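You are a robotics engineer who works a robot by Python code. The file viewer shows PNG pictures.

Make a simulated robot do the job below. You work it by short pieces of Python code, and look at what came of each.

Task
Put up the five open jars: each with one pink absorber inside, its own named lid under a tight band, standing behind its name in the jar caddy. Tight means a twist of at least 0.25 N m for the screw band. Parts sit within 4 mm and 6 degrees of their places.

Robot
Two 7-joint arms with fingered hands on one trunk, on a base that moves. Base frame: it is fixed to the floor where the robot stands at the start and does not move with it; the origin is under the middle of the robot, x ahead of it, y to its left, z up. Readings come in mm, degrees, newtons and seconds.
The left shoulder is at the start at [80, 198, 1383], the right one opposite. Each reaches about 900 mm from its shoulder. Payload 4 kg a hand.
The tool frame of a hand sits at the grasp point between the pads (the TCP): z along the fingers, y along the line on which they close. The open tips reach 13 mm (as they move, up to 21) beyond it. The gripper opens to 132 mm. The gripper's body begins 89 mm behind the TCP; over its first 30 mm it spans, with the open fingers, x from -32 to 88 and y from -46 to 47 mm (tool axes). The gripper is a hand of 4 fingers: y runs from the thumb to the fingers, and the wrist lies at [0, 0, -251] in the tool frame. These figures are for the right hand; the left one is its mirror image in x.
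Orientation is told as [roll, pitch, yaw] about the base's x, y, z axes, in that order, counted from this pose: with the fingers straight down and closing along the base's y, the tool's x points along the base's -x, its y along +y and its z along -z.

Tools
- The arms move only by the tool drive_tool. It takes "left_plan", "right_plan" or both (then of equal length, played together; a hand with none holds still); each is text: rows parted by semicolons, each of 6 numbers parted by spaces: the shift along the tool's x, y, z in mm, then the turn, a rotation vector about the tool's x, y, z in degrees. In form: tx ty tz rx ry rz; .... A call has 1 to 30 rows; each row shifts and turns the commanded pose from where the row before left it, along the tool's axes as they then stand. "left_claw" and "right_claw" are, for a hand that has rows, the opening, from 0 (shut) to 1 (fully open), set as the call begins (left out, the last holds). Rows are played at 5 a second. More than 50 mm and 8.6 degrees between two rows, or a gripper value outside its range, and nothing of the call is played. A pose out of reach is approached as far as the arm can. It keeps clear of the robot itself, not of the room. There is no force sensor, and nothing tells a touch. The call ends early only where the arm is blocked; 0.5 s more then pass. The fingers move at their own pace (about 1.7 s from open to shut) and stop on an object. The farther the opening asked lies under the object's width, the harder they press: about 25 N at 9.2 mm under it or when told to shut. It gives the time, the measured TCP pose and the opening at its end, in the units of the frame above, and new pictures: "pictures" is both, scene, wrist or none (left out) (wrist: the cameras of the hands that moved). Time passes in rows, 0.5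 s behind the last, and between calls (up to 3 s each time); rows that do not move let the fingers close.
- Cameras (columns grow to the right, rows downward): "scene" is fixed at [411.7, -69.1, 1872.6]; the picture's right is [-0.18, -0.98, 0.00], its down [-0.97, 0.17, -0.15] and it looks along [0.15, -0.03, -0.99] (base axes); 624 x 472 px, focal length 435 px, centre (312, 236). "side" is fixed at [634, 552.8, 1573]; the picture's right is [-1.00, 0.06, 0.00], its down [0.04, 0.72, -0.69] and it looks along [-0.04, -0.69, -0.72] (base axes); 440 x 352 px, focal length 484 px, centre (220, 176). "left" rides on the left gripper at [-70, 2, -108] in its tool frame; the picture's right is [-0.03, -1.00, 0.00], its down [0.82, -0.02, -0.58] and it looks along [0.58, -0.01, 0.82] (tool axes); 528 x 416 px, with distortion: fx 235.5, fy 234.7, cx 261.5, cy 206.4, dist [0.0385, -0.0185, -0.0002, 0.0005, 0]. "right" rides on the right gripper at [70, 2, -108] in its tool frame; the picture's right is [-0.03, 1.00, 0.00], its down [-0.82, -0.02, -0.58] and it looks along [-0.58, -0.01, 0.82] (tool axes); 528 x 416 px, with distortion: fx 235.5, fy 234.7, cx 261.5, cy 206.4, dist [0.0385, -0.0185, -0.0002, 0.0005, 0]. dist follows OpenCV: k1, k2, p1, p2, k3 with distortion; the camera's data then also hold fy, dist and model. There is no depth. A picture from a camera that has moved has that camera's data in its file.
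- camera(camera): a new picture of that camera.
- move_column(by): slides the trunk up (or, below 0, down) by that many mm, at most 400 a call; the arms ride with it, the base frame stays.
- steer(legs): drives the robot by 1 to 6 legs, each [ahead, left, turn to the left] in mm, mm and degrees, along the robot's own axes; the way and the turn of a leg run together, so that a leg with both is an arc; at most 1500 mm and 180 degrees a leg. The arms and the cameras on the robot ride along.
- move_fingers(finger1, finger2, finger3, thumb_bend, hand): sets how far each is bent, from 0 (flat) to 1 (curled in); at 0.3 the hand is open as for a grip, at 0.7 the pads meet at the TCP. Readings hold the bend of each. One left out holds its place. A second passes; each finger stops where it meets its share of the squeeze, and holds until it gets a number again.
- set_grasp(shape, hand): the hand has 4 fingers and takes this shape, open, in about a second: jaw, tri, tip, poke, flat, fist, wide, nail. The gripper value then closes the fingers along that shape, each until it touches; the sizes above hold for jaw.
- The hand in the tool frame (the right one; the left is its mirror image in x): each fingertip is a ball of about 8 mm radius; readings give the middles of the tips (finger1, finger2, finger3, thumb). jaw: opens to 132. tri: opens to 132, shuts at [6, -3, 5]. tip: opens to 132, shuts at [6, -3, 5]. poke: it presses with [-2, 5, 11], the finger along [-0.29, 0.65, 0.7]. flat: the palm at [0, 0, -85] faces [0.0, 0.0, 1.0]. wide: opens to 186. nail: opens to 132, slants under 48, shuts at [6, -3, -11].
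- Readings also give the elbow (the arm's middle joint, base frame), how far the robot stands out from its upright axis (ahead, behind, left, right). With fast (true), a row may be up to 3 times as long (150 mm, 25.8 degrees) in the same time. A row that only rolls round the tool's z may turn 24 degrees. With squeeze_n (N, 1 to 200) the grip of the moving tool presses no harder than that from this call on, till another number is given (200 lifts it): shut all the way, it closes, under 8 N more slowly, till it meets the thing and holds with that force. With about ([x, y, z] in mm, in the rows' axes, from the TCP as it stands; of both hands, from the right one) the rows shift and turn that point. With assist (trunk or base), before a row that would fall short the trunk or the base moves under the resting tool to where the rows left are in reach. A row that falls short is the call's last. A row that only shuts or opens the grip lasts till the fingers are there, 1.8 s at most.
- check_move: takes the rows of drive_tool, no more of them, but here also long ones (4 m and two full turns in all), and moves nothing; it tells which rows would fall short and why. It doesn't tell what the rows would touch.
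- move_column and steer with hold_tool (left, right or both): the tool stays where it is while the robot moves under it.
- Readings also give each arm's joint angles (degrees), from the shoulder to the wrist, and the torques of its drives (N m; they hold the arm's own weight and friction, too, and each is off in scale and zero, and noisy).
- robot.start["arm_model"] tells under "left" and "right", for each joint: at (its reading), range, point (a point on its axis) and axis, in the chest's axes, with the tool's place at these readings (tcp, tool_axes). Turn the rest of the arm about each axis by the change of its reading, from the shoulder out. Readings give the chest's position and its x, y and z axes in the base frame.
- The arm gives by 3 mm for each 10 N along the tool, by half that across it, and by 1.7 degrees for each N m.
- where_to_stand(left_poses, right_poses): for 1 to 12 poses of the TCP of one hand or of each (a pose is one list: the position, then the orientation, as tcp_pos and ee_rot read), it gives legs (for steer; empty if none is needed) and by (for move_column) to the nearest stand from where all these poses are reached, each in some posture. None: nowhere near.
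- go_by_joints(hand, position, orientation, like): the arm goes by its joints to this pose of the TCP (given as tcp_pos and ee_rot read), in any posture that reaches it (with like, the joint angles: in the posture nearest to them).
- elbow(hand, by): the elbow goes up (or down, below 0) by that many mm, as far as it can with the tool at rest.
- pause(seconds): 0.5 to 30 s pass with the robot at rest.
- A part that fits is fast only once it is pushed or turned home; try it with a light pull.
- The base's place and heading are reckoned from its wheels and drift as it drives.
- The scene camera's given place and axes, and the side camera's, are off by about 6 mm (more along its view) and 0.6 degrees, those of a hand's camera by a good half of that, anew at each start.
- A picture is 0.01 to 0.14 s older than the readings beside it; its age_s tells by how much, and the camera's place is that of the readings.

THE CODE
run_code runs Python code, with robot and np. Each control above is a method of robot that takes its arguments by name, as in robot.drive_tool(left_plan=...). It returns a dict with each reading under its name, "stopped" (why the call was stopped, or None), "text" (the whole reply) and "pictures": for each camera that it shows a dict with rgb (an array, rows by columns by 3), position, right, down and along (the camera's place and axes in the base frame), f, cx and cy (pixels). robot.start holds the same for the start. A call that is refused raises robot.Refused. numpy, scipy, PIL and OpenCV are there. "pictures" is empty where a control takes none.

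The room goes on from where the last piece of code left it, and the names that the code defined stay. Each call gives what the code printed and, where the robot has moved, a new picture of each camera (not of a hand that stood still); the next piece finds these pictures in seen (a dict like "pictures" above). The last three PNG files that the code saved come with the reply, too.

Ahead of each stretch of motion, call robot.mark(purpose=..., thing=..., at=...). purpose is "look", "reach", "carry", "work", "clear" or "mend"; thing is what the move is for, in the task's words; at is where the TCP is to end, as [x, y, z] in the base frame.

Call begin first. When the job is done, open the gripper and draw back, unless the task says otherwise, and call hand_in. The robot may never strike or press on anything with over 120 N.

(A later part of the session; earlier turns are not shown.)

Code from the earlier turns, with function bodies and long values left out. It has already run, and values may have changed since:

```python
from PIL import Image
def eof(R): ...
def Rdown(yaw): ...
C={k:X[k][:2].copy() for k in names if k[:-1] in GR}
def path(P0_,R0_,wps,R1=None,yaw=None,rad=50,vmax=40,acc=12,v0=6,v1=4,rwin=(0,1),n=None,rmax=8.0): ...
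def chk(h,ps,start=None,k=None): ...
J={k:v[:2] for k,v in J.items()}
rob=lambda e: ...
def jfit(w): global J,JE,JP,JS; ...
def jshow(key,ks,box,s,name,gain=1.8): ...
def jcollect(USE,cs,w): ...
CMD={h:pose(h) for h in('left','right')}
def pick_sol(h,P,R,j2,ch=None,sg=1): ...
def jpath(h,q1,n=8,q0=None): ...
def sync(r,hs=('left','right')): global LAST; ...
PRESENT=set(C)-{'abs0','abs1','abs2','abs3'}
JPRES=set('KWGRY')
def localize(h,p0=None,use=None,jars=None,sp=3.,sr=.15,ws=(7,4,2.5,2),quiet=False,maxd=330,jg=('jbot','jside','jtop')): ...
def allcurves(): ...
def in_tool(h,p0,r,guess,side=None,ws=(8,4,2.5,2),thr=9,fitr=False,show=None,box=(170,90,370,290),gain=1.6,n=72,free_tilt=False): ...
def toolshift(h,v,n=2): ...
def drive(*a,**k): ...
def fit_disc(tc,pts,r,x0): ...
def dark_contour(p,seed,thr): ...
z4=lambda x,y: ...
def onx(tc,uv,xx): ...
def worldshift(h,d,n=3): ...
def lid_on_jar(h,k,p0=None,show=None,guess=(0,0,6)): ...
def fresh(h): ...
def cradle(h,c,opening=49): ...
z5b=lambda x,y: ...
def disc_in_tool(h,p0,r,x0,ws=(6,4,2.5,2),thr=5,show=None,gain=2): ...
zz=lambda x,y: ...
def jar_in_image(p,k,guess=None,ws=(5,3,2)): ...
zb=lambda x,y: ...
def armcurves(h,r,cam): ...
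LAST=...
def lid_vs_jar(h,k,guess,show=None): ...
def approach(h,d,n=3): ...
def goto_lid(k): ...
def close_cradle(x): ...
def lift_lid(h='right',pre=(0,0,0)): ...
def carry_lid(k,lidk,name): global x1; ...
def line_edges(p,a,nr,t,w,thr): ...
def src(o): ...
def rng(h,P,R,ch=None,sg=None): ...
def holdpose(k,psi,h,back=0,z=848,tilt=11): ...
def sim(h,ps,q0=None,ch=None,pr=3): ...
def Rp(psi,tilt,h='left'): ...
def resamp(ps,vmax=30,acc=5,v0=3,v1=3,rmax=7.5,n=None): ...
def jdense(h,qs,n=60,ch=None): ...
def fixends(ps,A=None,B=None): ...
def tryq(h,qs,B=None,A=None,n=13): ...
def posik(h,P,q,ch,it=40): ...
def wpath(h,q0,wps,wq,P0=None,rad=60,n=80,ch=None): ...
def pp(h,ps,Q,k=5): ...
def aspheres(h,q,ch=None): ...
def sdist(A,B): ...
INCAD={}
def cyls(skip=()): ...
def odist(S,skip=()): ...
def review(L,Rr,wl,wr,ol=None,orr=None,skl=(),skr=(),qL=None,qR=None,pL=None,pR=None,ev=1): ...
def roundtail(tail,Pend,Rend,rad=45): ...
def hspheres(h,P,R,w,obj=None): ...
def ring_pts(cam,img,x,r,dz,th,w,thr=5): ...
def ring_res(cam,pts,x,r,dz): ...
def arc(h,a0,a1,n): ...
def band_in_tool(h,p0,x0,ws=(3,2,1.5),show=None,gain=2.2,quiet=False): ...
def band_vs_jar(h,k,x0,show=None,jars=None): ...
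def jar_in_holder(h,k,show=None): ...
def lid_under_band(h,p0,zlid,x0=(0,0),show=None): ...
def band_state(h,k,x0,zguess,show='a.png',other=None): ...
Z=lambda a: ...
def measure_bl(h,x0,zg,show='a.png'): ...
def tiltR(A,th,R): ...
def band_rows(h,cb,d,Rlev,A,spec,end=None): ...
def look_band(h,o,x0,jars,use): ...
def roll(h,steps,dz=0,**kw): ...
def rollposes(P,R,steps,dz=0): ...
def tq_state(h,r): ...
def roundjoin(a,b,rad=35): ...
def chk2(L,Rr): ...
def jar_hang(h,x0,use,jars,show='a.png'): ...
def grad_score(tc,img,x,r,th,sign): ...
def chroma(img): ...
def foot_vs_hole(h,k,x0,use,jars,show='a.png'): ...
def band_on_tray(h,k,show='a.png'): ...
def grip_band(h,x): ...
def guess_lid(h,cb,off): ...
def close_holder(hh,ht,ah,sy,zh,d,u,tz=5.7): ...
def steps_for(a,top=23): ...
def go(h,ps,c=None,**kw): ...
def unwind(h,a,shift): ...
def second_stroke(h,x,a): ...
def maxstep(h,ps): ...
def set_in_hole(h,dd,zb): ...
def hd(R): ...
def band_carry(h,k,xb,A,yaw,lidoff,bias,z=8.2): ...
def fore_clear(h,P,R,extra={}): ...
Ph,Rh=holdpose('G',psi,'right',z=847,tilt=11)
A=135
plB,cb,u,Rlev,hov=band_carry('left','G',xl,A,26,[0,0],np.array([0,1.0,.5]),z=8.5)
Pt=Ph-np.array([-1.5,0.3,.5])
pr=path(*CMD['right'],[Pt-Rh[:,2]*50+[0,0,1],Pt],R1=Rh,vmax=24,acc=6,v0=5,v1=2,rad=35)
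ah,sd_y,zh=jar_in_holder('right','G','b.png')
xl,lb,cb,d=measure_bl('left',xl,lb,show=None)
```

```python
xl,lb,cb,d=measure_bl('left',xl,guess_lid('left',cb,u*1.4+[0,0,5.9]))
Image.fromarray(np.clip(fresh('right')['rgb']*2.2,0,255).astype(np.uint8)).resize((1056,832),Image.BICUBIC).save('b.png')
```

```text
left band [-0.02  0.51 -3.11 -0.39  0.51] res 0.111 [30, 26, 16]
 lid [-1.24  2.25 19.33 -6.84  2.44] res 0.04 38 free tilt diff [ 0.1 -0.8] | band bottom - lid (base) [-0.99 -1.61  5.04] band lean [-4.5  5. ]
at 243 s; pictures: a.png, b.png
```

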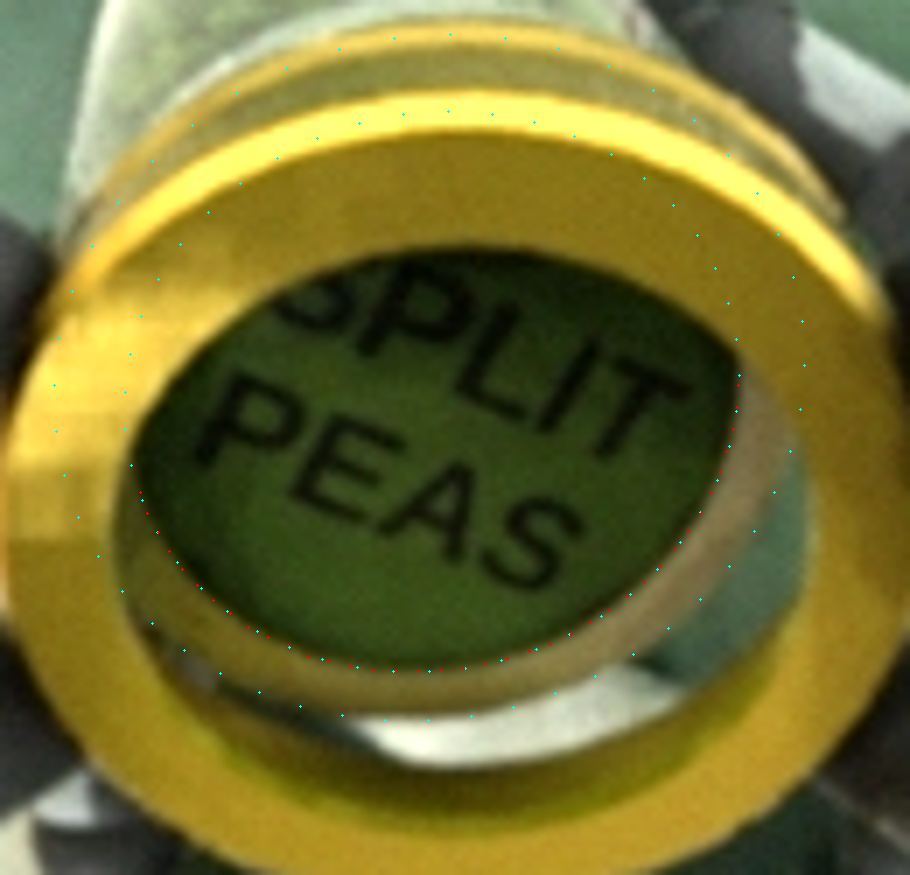

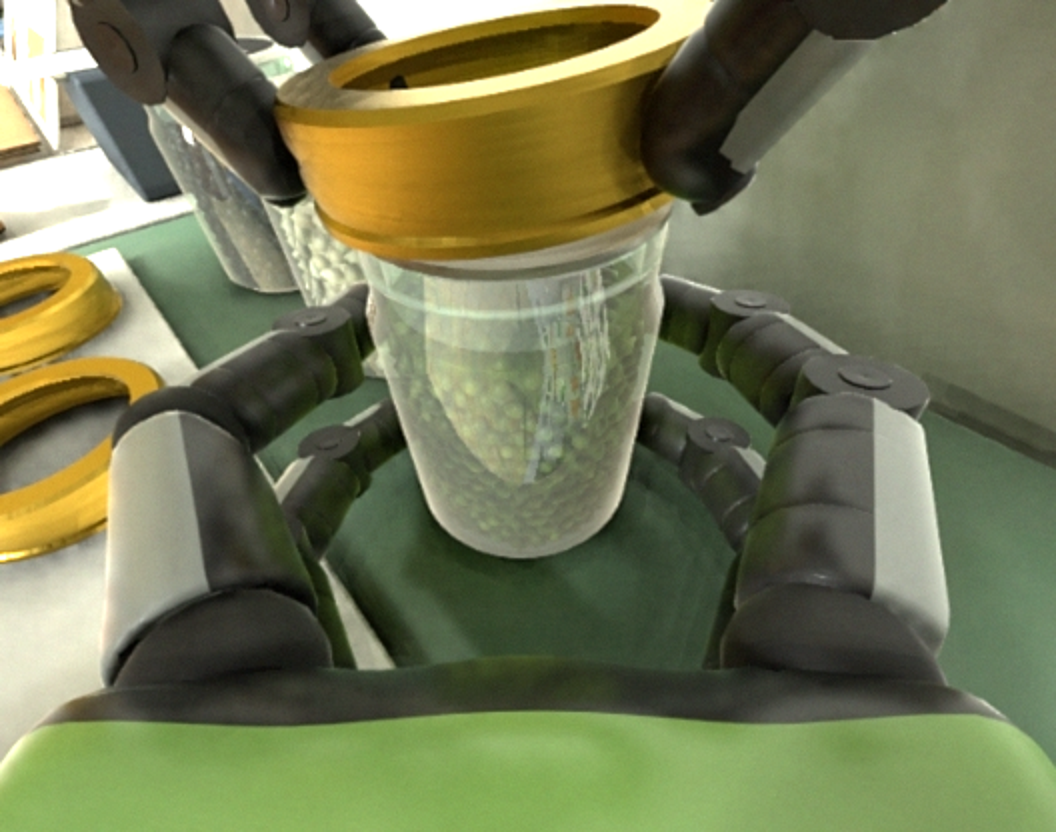

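```python
DIPG=[(1.8,5.4,7),(1.9,4.8,7),(1.9,2.4,7),(1.2,.5,7),(.3,-1.5,7),(-.3,-3.5,6),(-.7,-5.2,3.5),(-.8,-7,1),(-.8,-9,0),(-.8,-11.5,0)]
pl=band_rows('left',cb,d-[0,.4,0],Rlev,A,DIPG)
if 'every row' in chk('left',pl): r=drive(pl,None,squeeze_n=16)
```

```text
left 10 1 every row is in reach
t 245.6 stopped None chest [196.2, -157.5, 1321.6]
  left [845.7, -125.9, 903.0] [-0.2, -0.2, 25.7] err [0.5, 0.0, 2.4] [-0.09, -0.27, -0.3] w 58.3 
    q [-16.0, 42.8, 33.4, 13.5, 34.8, -108.5, 166.7] tq [1.38, 20.32, 10.69, 6.85, -0.57, -0.08, -0.25] 
    tips [[-17.8, 37.8, 5.7], [17.4, 36.7, 5.2], [17.9, -36.1, 5.0], [-18.1, -36.9, 4.1]]
at 246 s; pictures: scene, left, side
```

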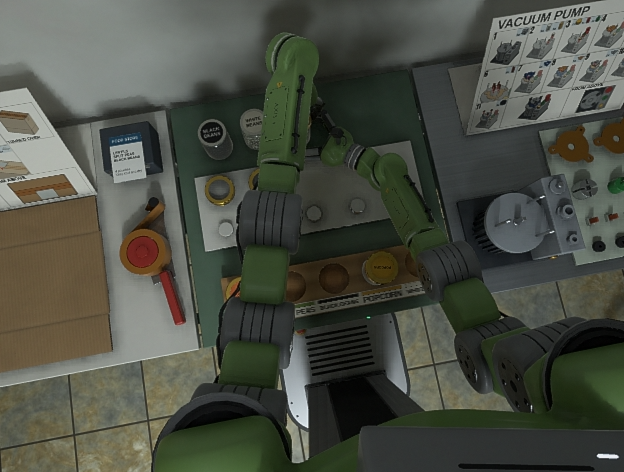

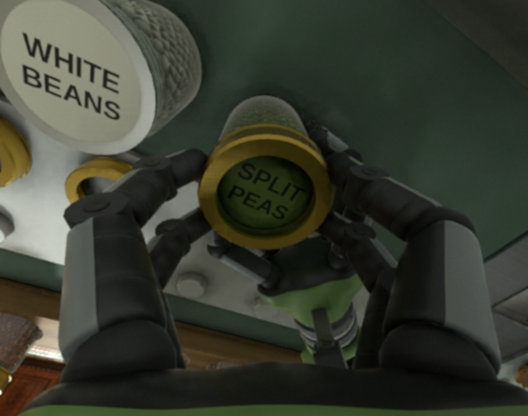

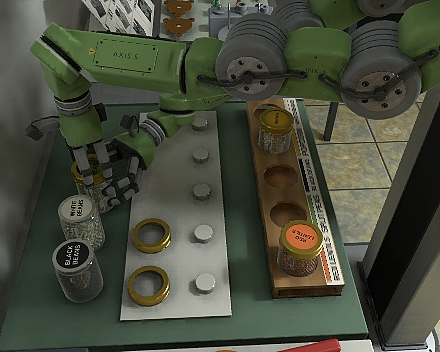

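```python
xl=look_band('left','right',xl,('W','K'),('band1',)); print([l for l in LAST['text'].split('\n') if 'allow' in l])
```

```text
left band [ 0.36  0.72 -2.93 -0.15  0.53] res 0.105 [30, 23, 16]
 tcp [ 844.9 -124.4  903.6] band top [ 844.3 -123.9  906.6] lean [0.3 0.2]
["left joints allow a turn about the tool's z of: [340.0, 0.0]"]
at 246 s; pictures: a.png
```

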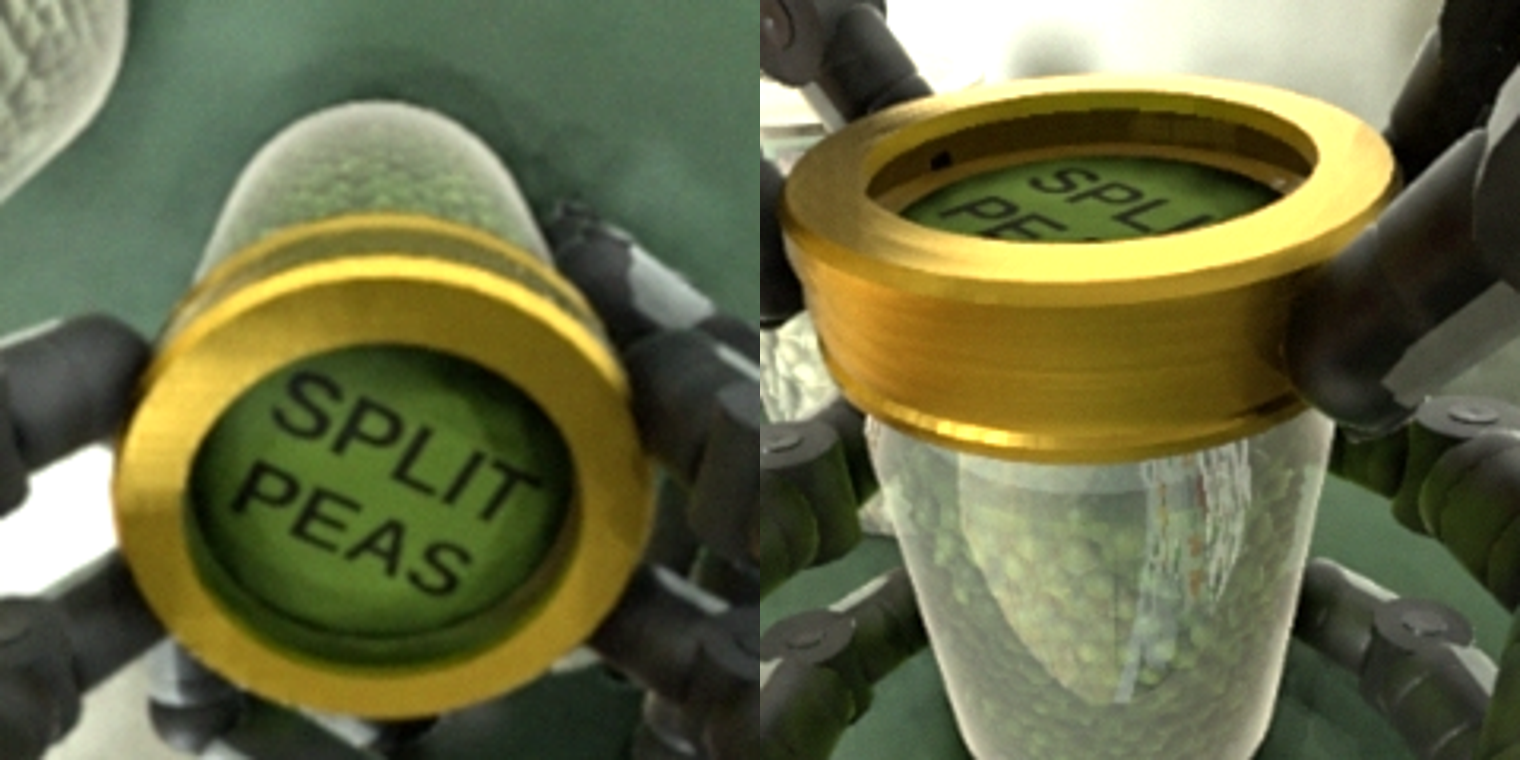

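```python
r=go('left',rollposes(*CMD['left'],steps_for(332),dz=-3.7)); tq_state('left',r); print([l for l in r['text'].split('\n') if 'allow' in l])
```

```text
t 249.4 stopped None chest [196.1, -157.5, 1321.6]
  left [844.7, -125.4, 899.3] [-0.2, 0.0, 53.7] err [-0.5, 0.5, 2.4] [-0.12, -0.16, -0.3] w 58.3 
    q [-15.9, 48.1, 7.7, 42.1, 41.3, -120.6, -159.0] tq [1.47, 19.27, 9.46, 5.87, -0.52, -0.14, -0.29] 
    tips [[-17.8, 37.8, 5.7], [17.4, 36.7, 5.2], [17.9, -36.1, 5.0], [-18.1, -36.9, 4.1]]
  j7 -159.0 tq7 -0.29 lag -0.3 z 899.3 w 58.3 tips x [-17.8, 17.4, 17.9, -18.1] | holder [-0.13, 8.08, 9.72, 7.15, 0.43, -0.68, 0.01] (48, 11)
["left joints allow a turn about the tool's z of: [10.0, -340.0]"]
at 249 s; pictures: scene, left, side
```

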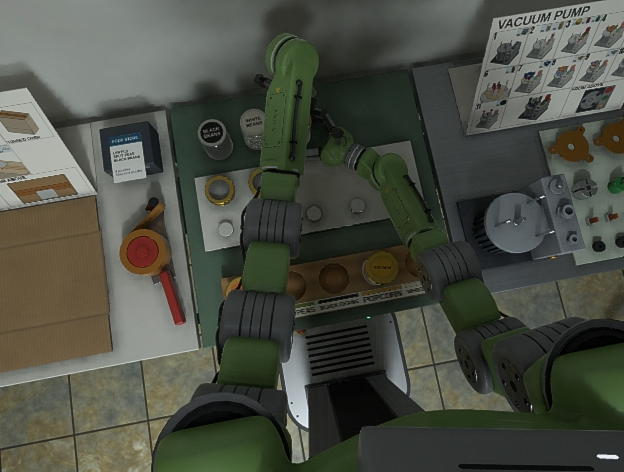

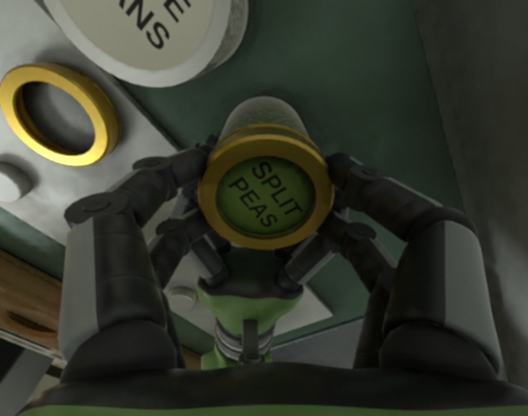

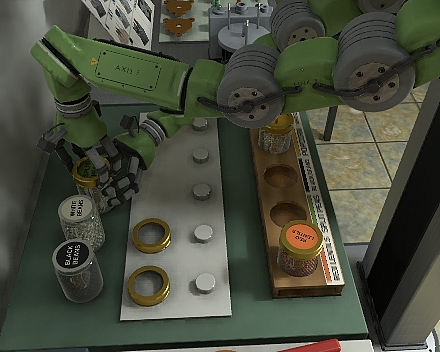

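```python
xl=look_band('left','right',xl,('W','K'),('band1',))
```

```text
left band [ 0.23  0.59 -3.19 -0.18  0.12] res 0.078 [30, 24, 16]
 tcp [ 844.8 -123.8  899.8] band top [ 844.2 -123.7  903. ] lean [-0.  0.]
at 249 s; pictures: a.png
```

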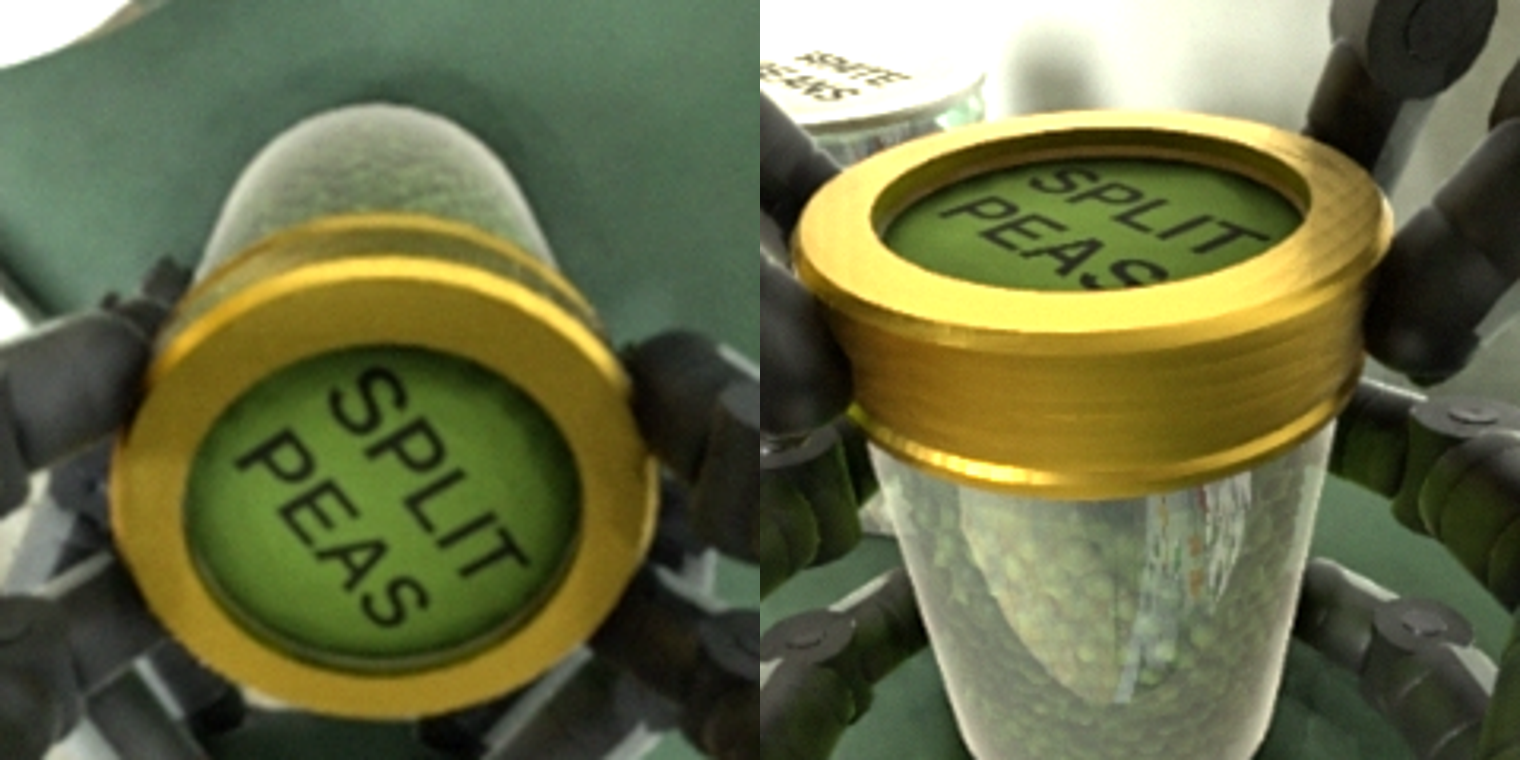

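```python
def unwind(h,a,shift,w=74):
    P,R=CMD[h]; P1=P+np.array(shift,float)
    return go(h,[(P1,R)]+rollposes(P1,R,steps_for(-a)),w)
r=unwind('left',190,[-.3,0,1.8])
```

```text
t 252.5 stopped None chest [196.9, -158.6, 1318.6]
  left [846.0, -125.5, 899.9] [0.0, -0.1, -115.8] err [1.1, 0.4, 1.2] [-0.09, 0.04, 0.2] w 73.2 
    q [-15.9, 43.3, 27.7, 21.4, 37.0, -112.7, 27.3] tq [-0.2, 19.62, 10.89, 7.13, 0.05, -0.17, -0.27] 
    tips [[-17.0, 45.0, 5.3], [17.8, 45.7, 4.2], [17.2, -44.5, 5.4], [-18.4, -45.0, 5.0]]
at 252 s; pictures: scene, left, side
```

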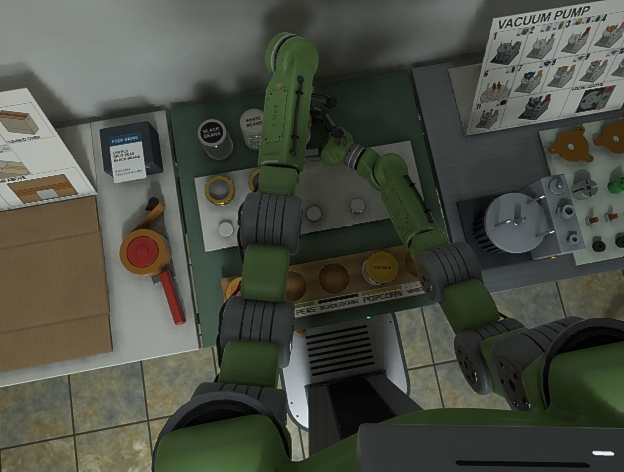

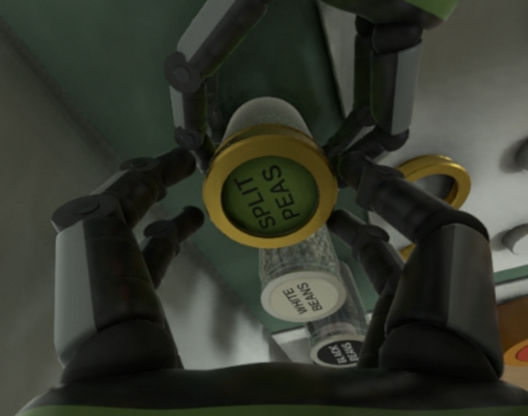

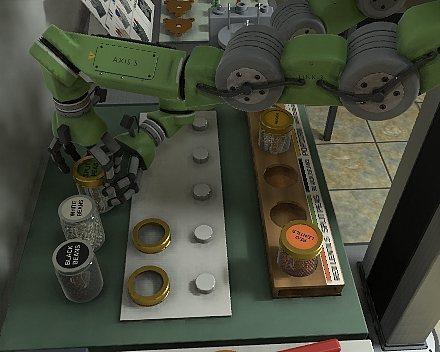

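```python
xl=band_in_tool('left',fresh('left'),[0,0,-3,0,0],ws=(4,3,2,1.5),show='b.png')
if np.linalg.norm(xl[:2])<3.5 and -6<xl[2]<0: r=second_stroke('left',xl,156)
```

```text
left band [ 0.86 -1.64 -1.36 -0.24  0.1 ] res 0.087 [30, 26, 12]
  j7 -123.5 tq7 -1.55 lag 2.3 z 897.0 w 57.6 tips x [-18.6, 18.4, 17.9, -19.9] | holder [-0.24, 6.89, 9.13, 6.8, -0.11, -0.97, -0.23] (46, 11)
second stroke 156
at 256 s; pictures: scene, left, side, b.png
```

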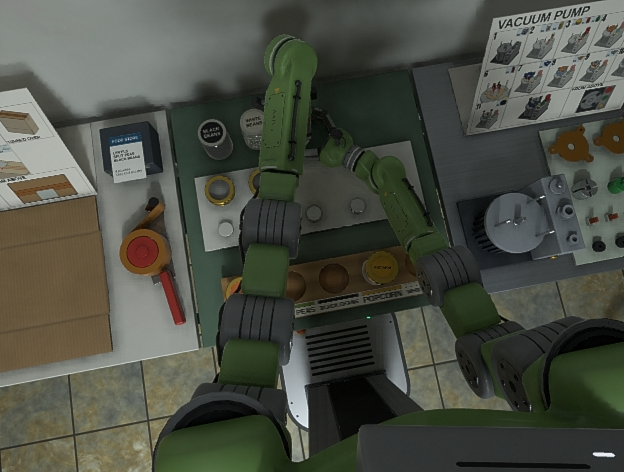

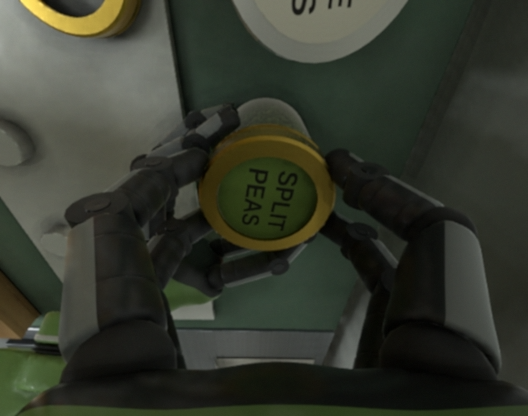

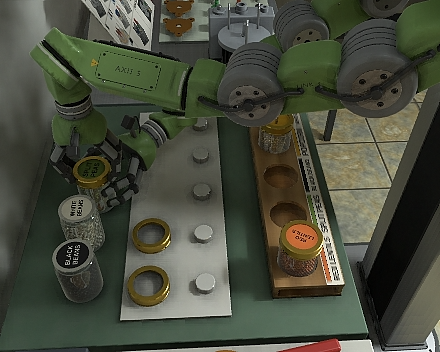

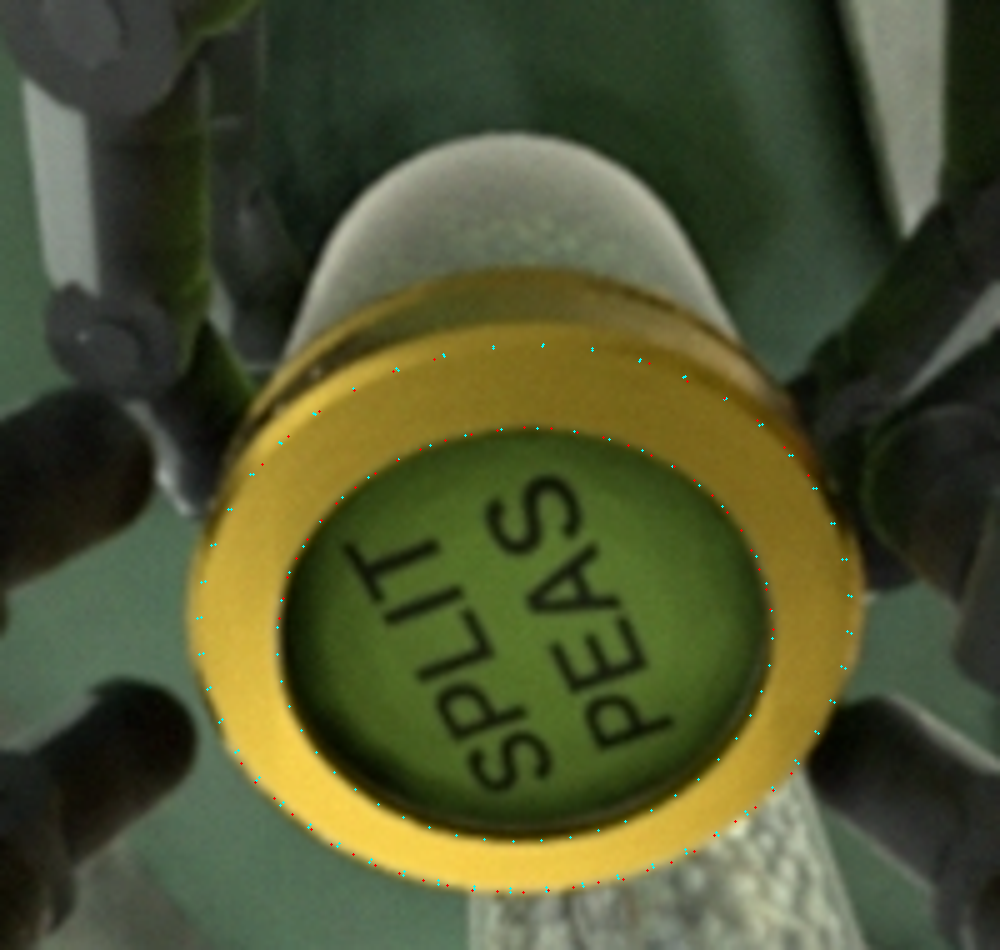

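```python
xl=look_band('left','right',[0,0,-3,0,0],('W','K'),('band1',))
JPRES.discard('G')
PL,RL=CMD['left']; PR,RR=CMD['right']; print(eof(RL))
hv=np.r_[C['hole1'],937.5]
plA=[CMD['left']]*4+path(PL,RL,[np.r_[PL[:2],947],[720,-85,947],np.r_[C['hole1']+[25,-3],947],hv],yaw=135,rwin=(.04,.96),vmax=32,acc=4,rad=[30,80,25],v0=3,v1=2,rmax=8.2)
Pw=PR-RR[:,2]*112+[0,0,8]
prA=[CMD['right']]+path(PR,RR,[Pw],vmax=24,acc=6,v0=3,v1=3)
print(len(plA),len(prA),maxstep('left',plA)); review(plA,prA,60,88,ol='jar',skl=('table',),ev=2); chk2(plA,prA)
```

```text
left band [ 0.42 -0.03 -3.97  0.48  0.1 ] res 0.117 [30, 26, 15]
 tcp [ 844.3 -124.3  896.4] band top [ 844.3 -124.7  900.4] lean [-0.6  0.5]
[ 0.  0. 88.]
27 9 (np.float64(23.9), np.float64(8.11))
0 L [844, -125, 895] [-16, 46, 14, 36, 40, -118, -126] ('W', 29) | R [844, -128, 846] [-6, 1, 47, 15, 117, -49, -16] ('tray', 16) | LR 6
2 L [844, -125, 895] [-16, 46, 14, 36, 40, -118, -126] ('W', 29) | R [833, -140, 851] [-5, -4, 52, 16, 115, -51, -13] ('tray', 19) | LR 7
4 L [844, -125, 900] [-16, 46, 15, 36, 41, -119, -125] ('W', 29) | R [808, -169, 861] [-1, -15, 61, 19, 113, -55, -9] ('tray', 27) | LR 22
6 L [844, -125, 922] [-16, 45, 18, 37, 43, -124, -120] ('W', 29) | R [782, -197, 871] [4, -24, 69, 22, 111, -60, -5] ('tray', 37) | LR 49
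8 L [822, -118, 947] [-16, 35, 31, 40, 50, -135, -100] ('W', 28) | R [771, -210, 876] [6, -28, 72, 23, 110, -62, -4] ('tray', 41) | LR 55
10 L [776, -103, 947] [-16, 19, 47, 44, 56, -143, -78] ('W', 41) | R [771, -210, 876] [6, -28, 72, 23, 110, -62, -4] ('tray', 41) | LR 33
12 L [730, -90, 947] [-16, 3, 62, 47, 60, -148, -58] ('band1', 34) | R [771, -210, 876] [6, -28, 72, 23, 110, -62, -4] ('tray', 41) | LR 35
14 L [684, -79, 947] [-16, -12, 75, 50, 61, -149, -40] ('band1', 36) | R [771, -210, 876] [6, -28, 72, 23, 110, -62, -4] ('tray', 41) | LR 60
16 L [637, -71, 947] [-17, -28, 86, 55, 61, -149, -24] ('tray', 42) | R [771, -210, 876] [6, -28, 72, 23, 110, -62, -4] ('tray', 41) | LR 85
18 L [590, -62, 947] [-18, -44, 93, 63, 59, -147, -8] ('tray', 42) | R [771, -210, 876] [6, -28, 72, 23, 110, -62, -4] ('tray', 41) | LR 114
20 L [543, -54, 947] [-19, -58, 95, 75, 59, -146, 9] ('caddy', 21) | R [771, -210, 876] [6, -28, 72, 23, 110, -62, -4] ('tray', 41) | LR 147
22 L [501, -47, 946] [-21, -66, 89, 90, 61, -149, 27] ('caddy', 12) | R [771, -210, 876] [6, -28, 72, 23, 110, -62, -4] ('tray', 41) | LR 179
24 L [474, -43, 941] [-22, -66, 80, 101, 65, -153, 40] ('caddy', 7) | R [771, -210, 876] [6, -28, 72, 23, 110, -62, -4] ('tray', 41) | LR 187
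26 L [463, -42, 938] [-23, -66, 76, 105, 65, -154, 41] ('caddy', 4) | R [771, -210, 876] [6, -28, 72, 23, 110, -62, -4] ('tray', 41) | LR 185
27 1 ['every row is in reach']
at 256 s; pictures: scene, side, a.png
```

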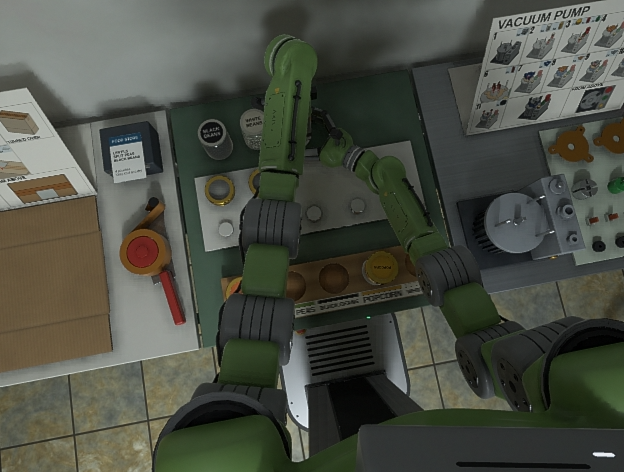

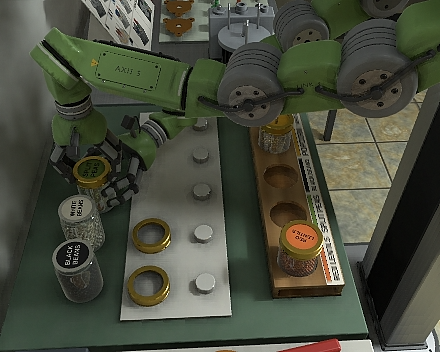

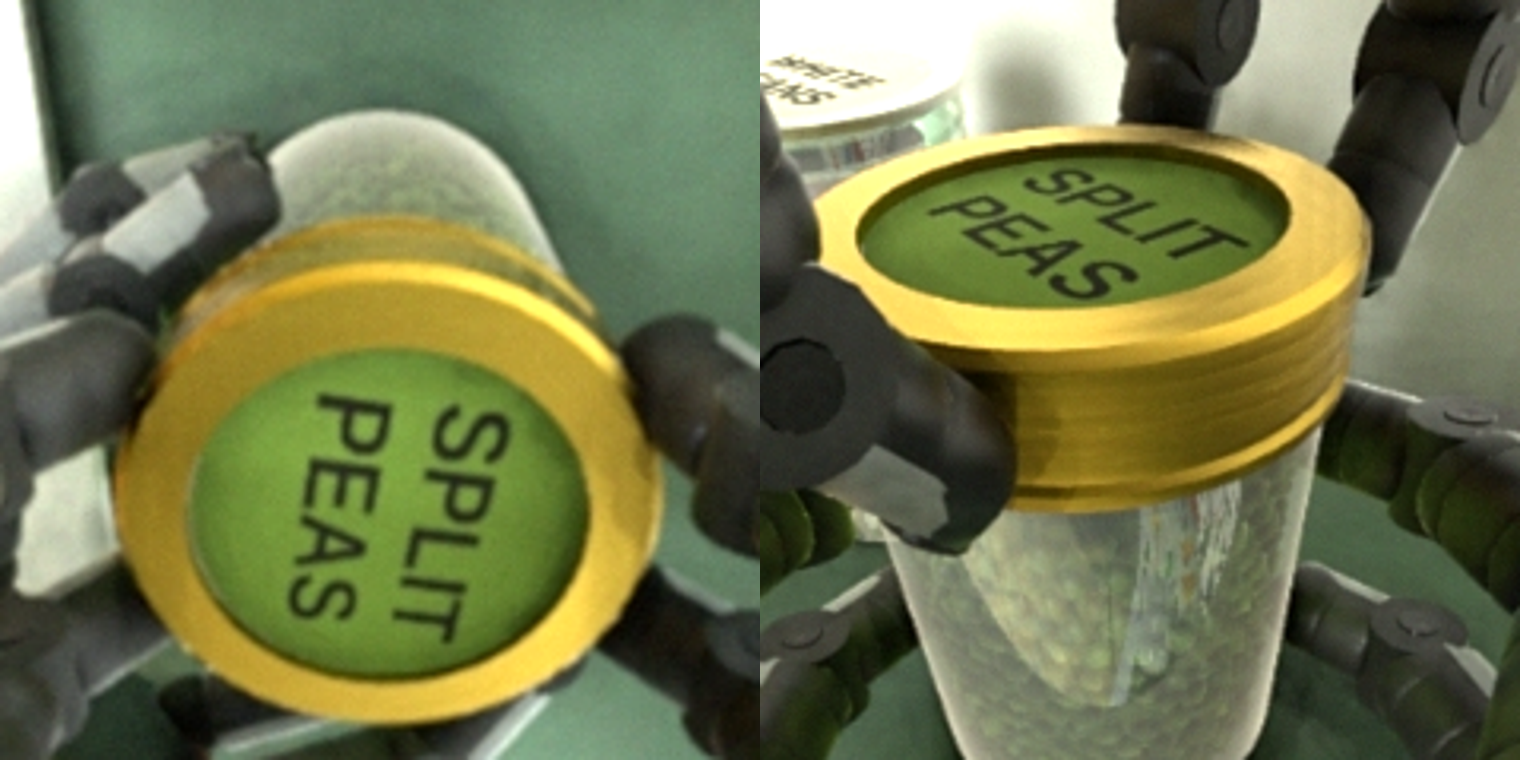

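```python
robot.mark(purpose="carry",thing="split peas jar",at=np.r_[C['hole1'],904].tolist())
r=drive(plA,prA,rc=88)
```

```text
t 262.7 stopped None chest [193.1, -158.7, 1318.5]
  left [463.0, -41.9, 939.9] [0.1, -0.2, -137.1] err [0.1, -0.1, 2.4] [-0.21, 0.08, -0.1] w 57.9 
    q [-22.6, -67.4, 78.4, 103.7, 64.5, -152.8, 40.0] tq [-0.21, 0.59, 8.27, 8.35, 0.13, -0.3, -0.2] 
    tips [[-17.9, 36.4, 4.6], [18.4, 36.8, 5.2], [17.7, -37.3, 4.8], [-19.0, -37.2, 5.2]]
  right [771.1, -209.7, 875.4] [0.6, 79.2, -131.3] err [0.3, -0.1, -0.4] [0.07, -0.22, 0.11] w 88.0 
    q [6.1, -27.0, 72.9, 20.8, 110.7, -62.1, -4.5] tq [-0.08, 5.03, 9.9, 7.65, 0.63, -0.07, 0.05] 
    tips [[18.8, 52.3, 4.8], [-18.0, 49.8, 5.5], [-18.0, -52.1, 4.7], [18.9, -51.9, 4.8]]
at 263 s; pictures: scene, right, left, side
```

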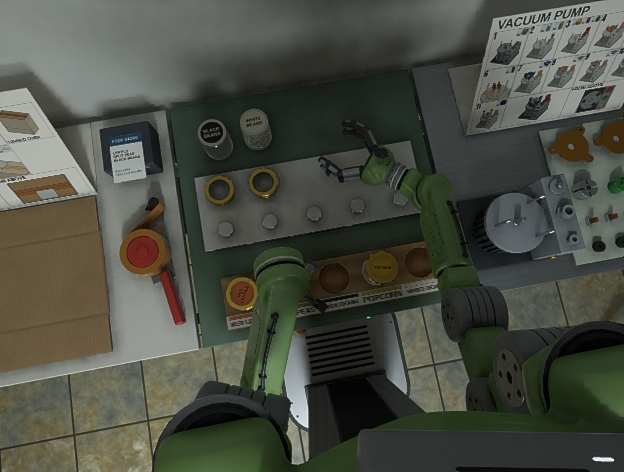

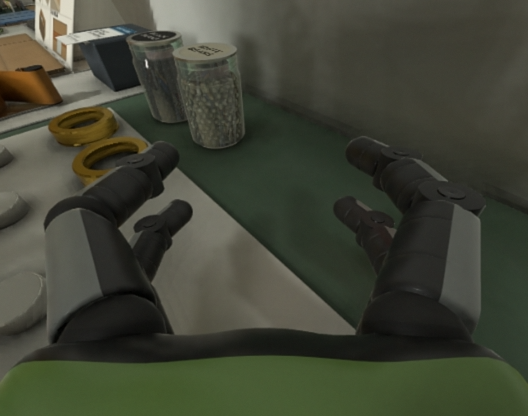

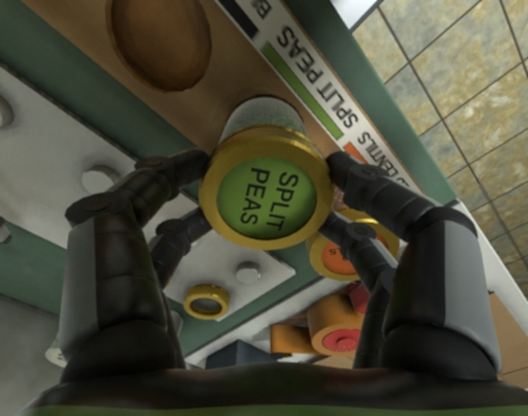

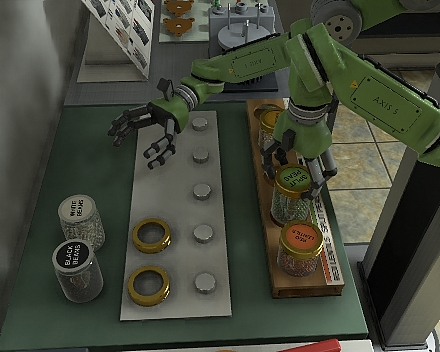

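```python
xl,d,zb_=foot_vs_hole('left','hole1',xl,('hole2','band0','band1'),('K','W'),show='b.png')
```

```text
left band [ 0.65  0.08 -3.35  0.23 -0.42] res 0.088 [30, 26, 13]
left true tcp [461.5 -42.8 938.2] rot [   0.15   -0.23 -137.12] true-read [-1.27 -1.89  0.02 -0.01  0.01 -0.01] true-cmd [-1.3 -1.   0.7] sd [0.68 0.48 2.87]
    [('hole2', '', 15, 15)]
 foot in tool [ 1.1  0.1 93.6] score 48 foot-hole [-0.6 -0.7] bottom z 842.6 top-hole [-0.8 -0.6]
at 263 s; pictures: b.png
```

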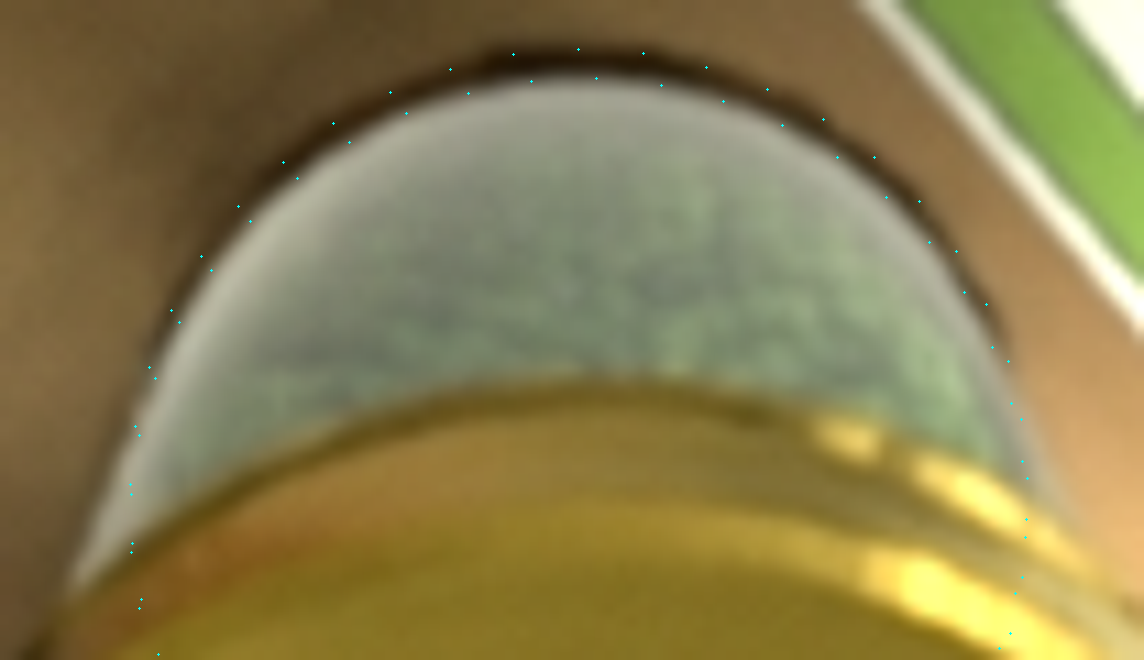

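```python
def set_in_hole(h,dd,zb):
    P,R=CMD[h]; dd=np.r_[dd,0]; e0=LAST[h+'_tcp_pos'][2]-P[2]; z1=zb-830.5; fr=((.8,.12),(1,.45),(1,1)) if z1<9 else((.8,.1),(1,.35),(1,.7),(1,1))
    r=go(h,[(P+dd*a+[0,0,-z1*f],R) for a,f in fr])
    if r[h+'_tcp_pos'][2]-CMD[h][0][2]-max(e0,0)<1.5:
        P,R=CMD[h]; r=go(h,[(P+[0,0,-z],R) for z in(5,11,16.5,20.5,23.2)])
    return r
r=set_in_hole('left',[.8,.6],zb_)
```

```text
t 264.0 stopped None chest [193.3, -158.7, 1318.5]
  left [463.1, -40.3, 927.7] [0.1, -0.2, -137.1] err [-0.6, 0.9, 2.3] [-0.21, 0.08, -0.1] w 57.9 
    q [-22.6, -65.3, 74.7, 104.5, 62.5, -150.5, 38.0] tq [-0.65, 1.18, 7.18, 7.84, 0.15, -0.15, -0.28] 
    tips [[-17.9, 36.4, 4.6], [18.4, 36.8, 5.2], [17.7, -37.3, 4.8], [-19.0, -37.2, 5.2]]
t 266.2 stopped None chest [192.9, -158.3, 1318.6]
  left [463.6, -41.7, 904.3] [0.0, -0.2, -137.1] err [-0.1, -0.5, 2.1] [-0.14, 0.15, -0.1] w 57.9 
    q [-22.6, -61.3, 68.4, 104.8, 58.8, -146.0, 34.3] tq [-0.49, 1.16, 6.67, 6.36, 0.73, 0.15, -0.16] 
    tips [[-17.9, 36.4, 4.6], [18.4, 36.8, 5.2], [17.7, -37.3, 4.8], [-19.0, -37.2, 5.2]]
at 266 s; pictures: scene, left, side
```

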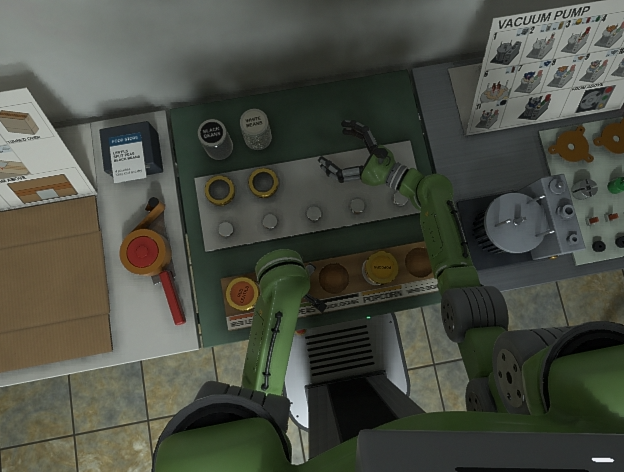

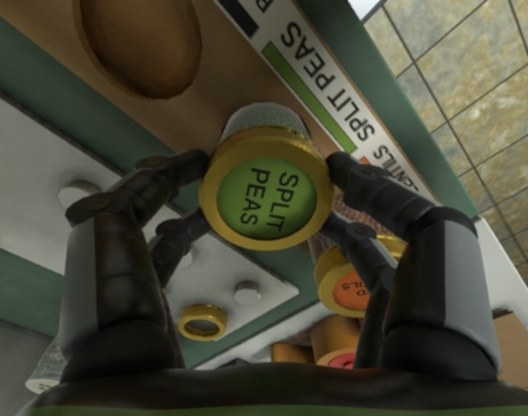

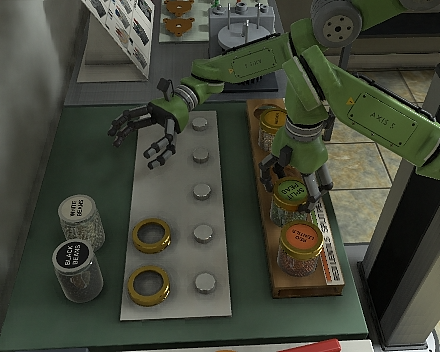

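```python
INCAD['G']=C['hole1'].copy(); PRESENT.discard('hole1'); ch=np.array(LAST['chest position'])
for k,psis in(('W',(40,48,55,62)),('K',(45,50,55))):
    if k=='K': INCAD['W']=C['hole4'].copy()
    for psi in psis:
        for back in(0,50,100):
            try: print(k,psi,back,fore_clear('right',*holdpose(k,psi,'right',back,z=847+back*.07,tilt=11.5)))
            except Exception as ex: print(k,psi,back,'none')
INCAD.pop('W')
```

```text
W 40 0 (-23, [(7, 38, 18, ('cY', 16)), (7, 34, 24, ('cY', 11)), (8, 29, 30, ('cY', 5)), (9, 23, 37, ('cY', 0)), (17, 1, 54, ('cY', -10))])
W 40 50 (-21, [(-11, 57, 19, ('cY', 9)), (-10, 53, 25, ('cY', 5)), (-9, 44, 37, ('cY', -1)), (-5, 31, 50, ('cY', -12)), (3, 9, 67, ('cY', -22))])
W 40 100 (-18, [(-27, 76, 15, ('cY', 11)), (-27, 69, 26, ('cY', 5)), (-23, 55, 43, ('cY', -5)), (-19, 42, 55, ('cY', -12)), (-6, 12, 78, ('cY', -23))])
W 48 0 (-19, [(12, 32, 20, ('cY', 28)), (12, 27, 25, ('cY', 21)), (13, 22, 32, ('cY', 14)), (16, 15, 39, ('cY', 7)), (20, 4, 48, ('cY', 0))])
W 48 50 (-15, [(-5, 53, 19, ('cY', 20)), (-4, 44, 30, ('cY', 10)), (-1, 33, 43, ('cY', 0)), (4, 15, 58, ('cY', -10)), (22, -20, 79, ('cY', -15))])
W 48 100 (-11, [(-20, 69, 17, ('cY', 25)), (-19, 61, 28, ('cY', 19)), (-17, 51, 40, ('cY', 13)), (-13, 39, 52, ('cY', 4)), (0, 7, 77, ('cY', -9))])
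W 55 0 (-15, [(20, 25, 16, ('cY', 43)), (20, 21, 22, ('cY', 36)), (21, 16, 28, ('cY', 29)), (23, 9, 36, ('cY', 22)), (36, -19, 54, ('cY', 15))])
W 55 50 (-11, [(2, 45, 18, ('cY', 36)), (2, 41, 24, ('cY', 31)), (4, 31, 36, ('cY', 19)), (9, 15, 51, ('cY', 6)), (28, -23, 74, ('cY', 0))])
W 55 100 (-6, [(-11, 59, 20, ('cY', 40)), (-11, 55, 26, ('cY', 36)), (-9, 46, 37, ('cY', 27)), (-5, 33, 50, ('cY', 18)), (2, 12, 66, ('cY', 11))])
W 62 0 (-13, [(32, 10, 17, ('cY', 63)), (32, 10, 17, ('cY', 63)), (32, 6, 23, ('cY', 56)), (34, -1, 31, ('cY', 49)), (45, -22, 41, ('cY', 49))])
W 62 50 (-8, [(12, 34, 20, ('cY', 50)), (12, 29, 26, ('cY', 43)), (13, 24, 32, ('cY', 37)), (15, 17, 39, ('cY', 31)), (19, 7, 48, ('cY', 25))])
W 62 100 (-3, [(0, 49, 19, ('cY', 59)), (0, 45, 24, ('cY', 53)), (1, 35, 37, ('cY', 42)), (3, 29, 43, ('cY', 36)), (11, 9, 60, ('cY', 26))])
K 45 0 (-32, [(28, 17, 15, ('band1', 10)), (28, 13, 20, ('band1', 10)), (28, 8, 27, ('band1', 10)), (31, 0, 35, ('band1', 10)), (43, -23, 46, ('band1', 10))])
K 45 50 (-31, [(3, 44, 18, ('cY', 20)), (3, 40, 24, ('cY', 15)), (5, 29, 36, ('cY', 4)), (11, 12, 52, ('cY', -7)), (24, -15, 69, ('cY', -12))])
K 45 100 (-29, [(-14, 65, 15, ('cY', 15)), (-14, 57, 26, ('cY', 7)), (-10, 42, 44, ('cY', -3)), (-4, 27, 58, ('cY', -10)), (17, -19, 87, ('cY', -20))])
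K 50 0 (-29, [(32, 10, 17, ('band1', 10)), (32, 10, 17, ('band1', 10)), (32, 6, 23, ('band1', 10)), (34, -1, 31, ('band1', 10)), (45, -23, 42, ('band1', 10))])
K 50 50 (-27, [(6, 41, 19, ('cY', 23)), (6, 37, 24, ('cY', 18)), (7, 32, 30, ('cY', 13)), (9, 26, 37, ('cY', 7)), (15, 6, 53, ('cY', -3))])
K 50 100 (-25, [(-11, 59, 20, ('cY', 17)), (-10, 55, 26, ('cY', 14)), (-8, 45, 37, ('cY', 7)), (-4, 32, 50, ('cY', -4)), (3, 12, 66, ('cY', -14))])
K 55 0 (-27, [(40, 0, 18, ('band1', 11)), (57, -23, 18, ('band1', 11)), (57, -25, 23, ('band1', 11)), (41, -5, 24, ('band1', 11)), (48, -18, 31, ('band1', 11))])
K 55 50 (-24, [(10, 35, 19, ('cY', 31)), (11, 31, 25, ('cY', 25)), (12, 26, 31, ('cY', 20)), (14, 19, 38, ('cY', 13)), (17, 10, 47, ('cY', 6))])
K 55 100 (-21, [(-6, 55, 19, ('cY', 24)), (-6, 51, 25, ('cY', 19)), (-4, 41, 37, ('cY', 8)), (0, 28, 50, ('cY', -3)), (10, 3, 68, ('cY', -14))])
at 266 s; pictures: none, as the robot has not moved
```

```python
PL,RL=CMD['left']; tb=np.r_[C['band1']+[.3,-.8],822.8]
plA=[CMD['left']]+path(PL,RL,[PL+[0,0,40],[560,-34,944],np.r_[tb[:2]+[-16,-1],895],np.r_[tb[:2],858],tb],yaw=112,R1=Rdown(335),rwin=(.08,.88),vmax=36,acc=6,rad=[20,60,40,18],v0=5,v1=2,rmax=8.3)
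print(len(plA),maxstep('left',plA)); review(plA,None,81,88,skl=('table','tray','band1'),ev=2)
if 'every row' in chk('left',plA):
    robot.mark(purpose="reach",thing="screw band for the white beans jar",at=tb.tolist())
    r=drive(plA,None,lc=81)
```

```text
21 (np.float64(20.8), np.float64(8.04))
0 L [464, -41, 902] [-23, -61, 68, 104, 58, -146, 34] ('cG', 7) | R [771, -210, 876] [6, -27, 73, 21, 111, -62, -4] ('tray', 41) | LR 189
2 L [464, -41, 923] [-23, -64, 74, 103, 62, -150, 37] ('cG', 10) | R [771, -210, 876] [6, -27, 73, 21, 111, -62, -4] ('tray', 41) | LR 187
4 L [492, -39, 943] [-20, -64, 84, 94, 64, -153, 49] ('cG', 22) | R [771, -210, 876] [6, -27, 73, 21, 111, -62, -4] ('tray', 41) | LR 187
6 L [533, -36, 943] [-16, -57, 89, 82, 62, -150, 60] ('cG', 22) | R [771, -210, 876] [6, -27, 73, 21, 111, -62, -4] ('tray', 41) | LR 158
8 L [574, -33, 937] [-13, -48, 90, 70, 59, -147, 70] ('cG', 27) | R [771, -210, 876] [6, -27, 73, 21, 111, -62, -4] ('tray', 41) | LR 142
10 L [614, -29, 927] [-11, -38, 88, 59, 56, -142, 80] ('cG', 57) | R [771, -210, 876] [6, -27, 73, 21, 111, -62, -4] ('tray', 41) | LR 138
12 L [654, -26, 914] [-10, -27, 84, 50, 52, -137, 91] ('cG', 88) | R [771, -210, 876] [6, -27, 73, 21, 111, -62, -4] ('tray', 41) | LR 129
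14 L [693, -22, 901] [-8, -16, 79, 41, 48, -131, 102] ('band0', 69) | R [771, -210, 876] [6, -27, 73, 21, 111, -62, -4] ('tray', 41) | LR 100
16 L [723, -20, 874] [-7, -6, 71, 35, 43, -123, 112] ('band0', 41) | R [771, -210, 876] [6, -27, 73, 21, 111, -62, -4] ('tray', 41) | LR 71
18 L [730, -20, 838] [-7, -3, 64, 34, 39, -116, 111] ('band0', 16) | R [771, -210, 876] [6, -27, 73, 21, 111, -62, -4] ('tray', 41) | LR 68
20 L [730, -20, 823] [-7, -2, 61, 34, 37, -114, 110] ('band0', 10) | R [771, -210, 876] [6, -27, 73, 21, 111, -62, -4] ('tray', 41) | LR 71
left 21 1 every row is in reach
t 271.9 stopped None chest [194.8, -158.6, 1318.7]
  left [730.7, -20.2, 823.5] [-0.3, -0.2, -25.3] err [0.9, -0.5, 0.7] [-0.36, -0.05, -0.3] w 79.8 
    q [-7.1, -4.1, 66.2, 29.4, 36.5, -111.2, 108.1] tq [0.15, 12.14, 10.7, 7.36, -0.02, -0.07, -0.26] 
    tips [[-17.9, 48.1, 5.4], [18.8, 48.6, 4.5], [18.9, -49.0, 5.6], [-19.2, -49.1, 5.4]]
at 272 s; pictures: scene, left, side
```

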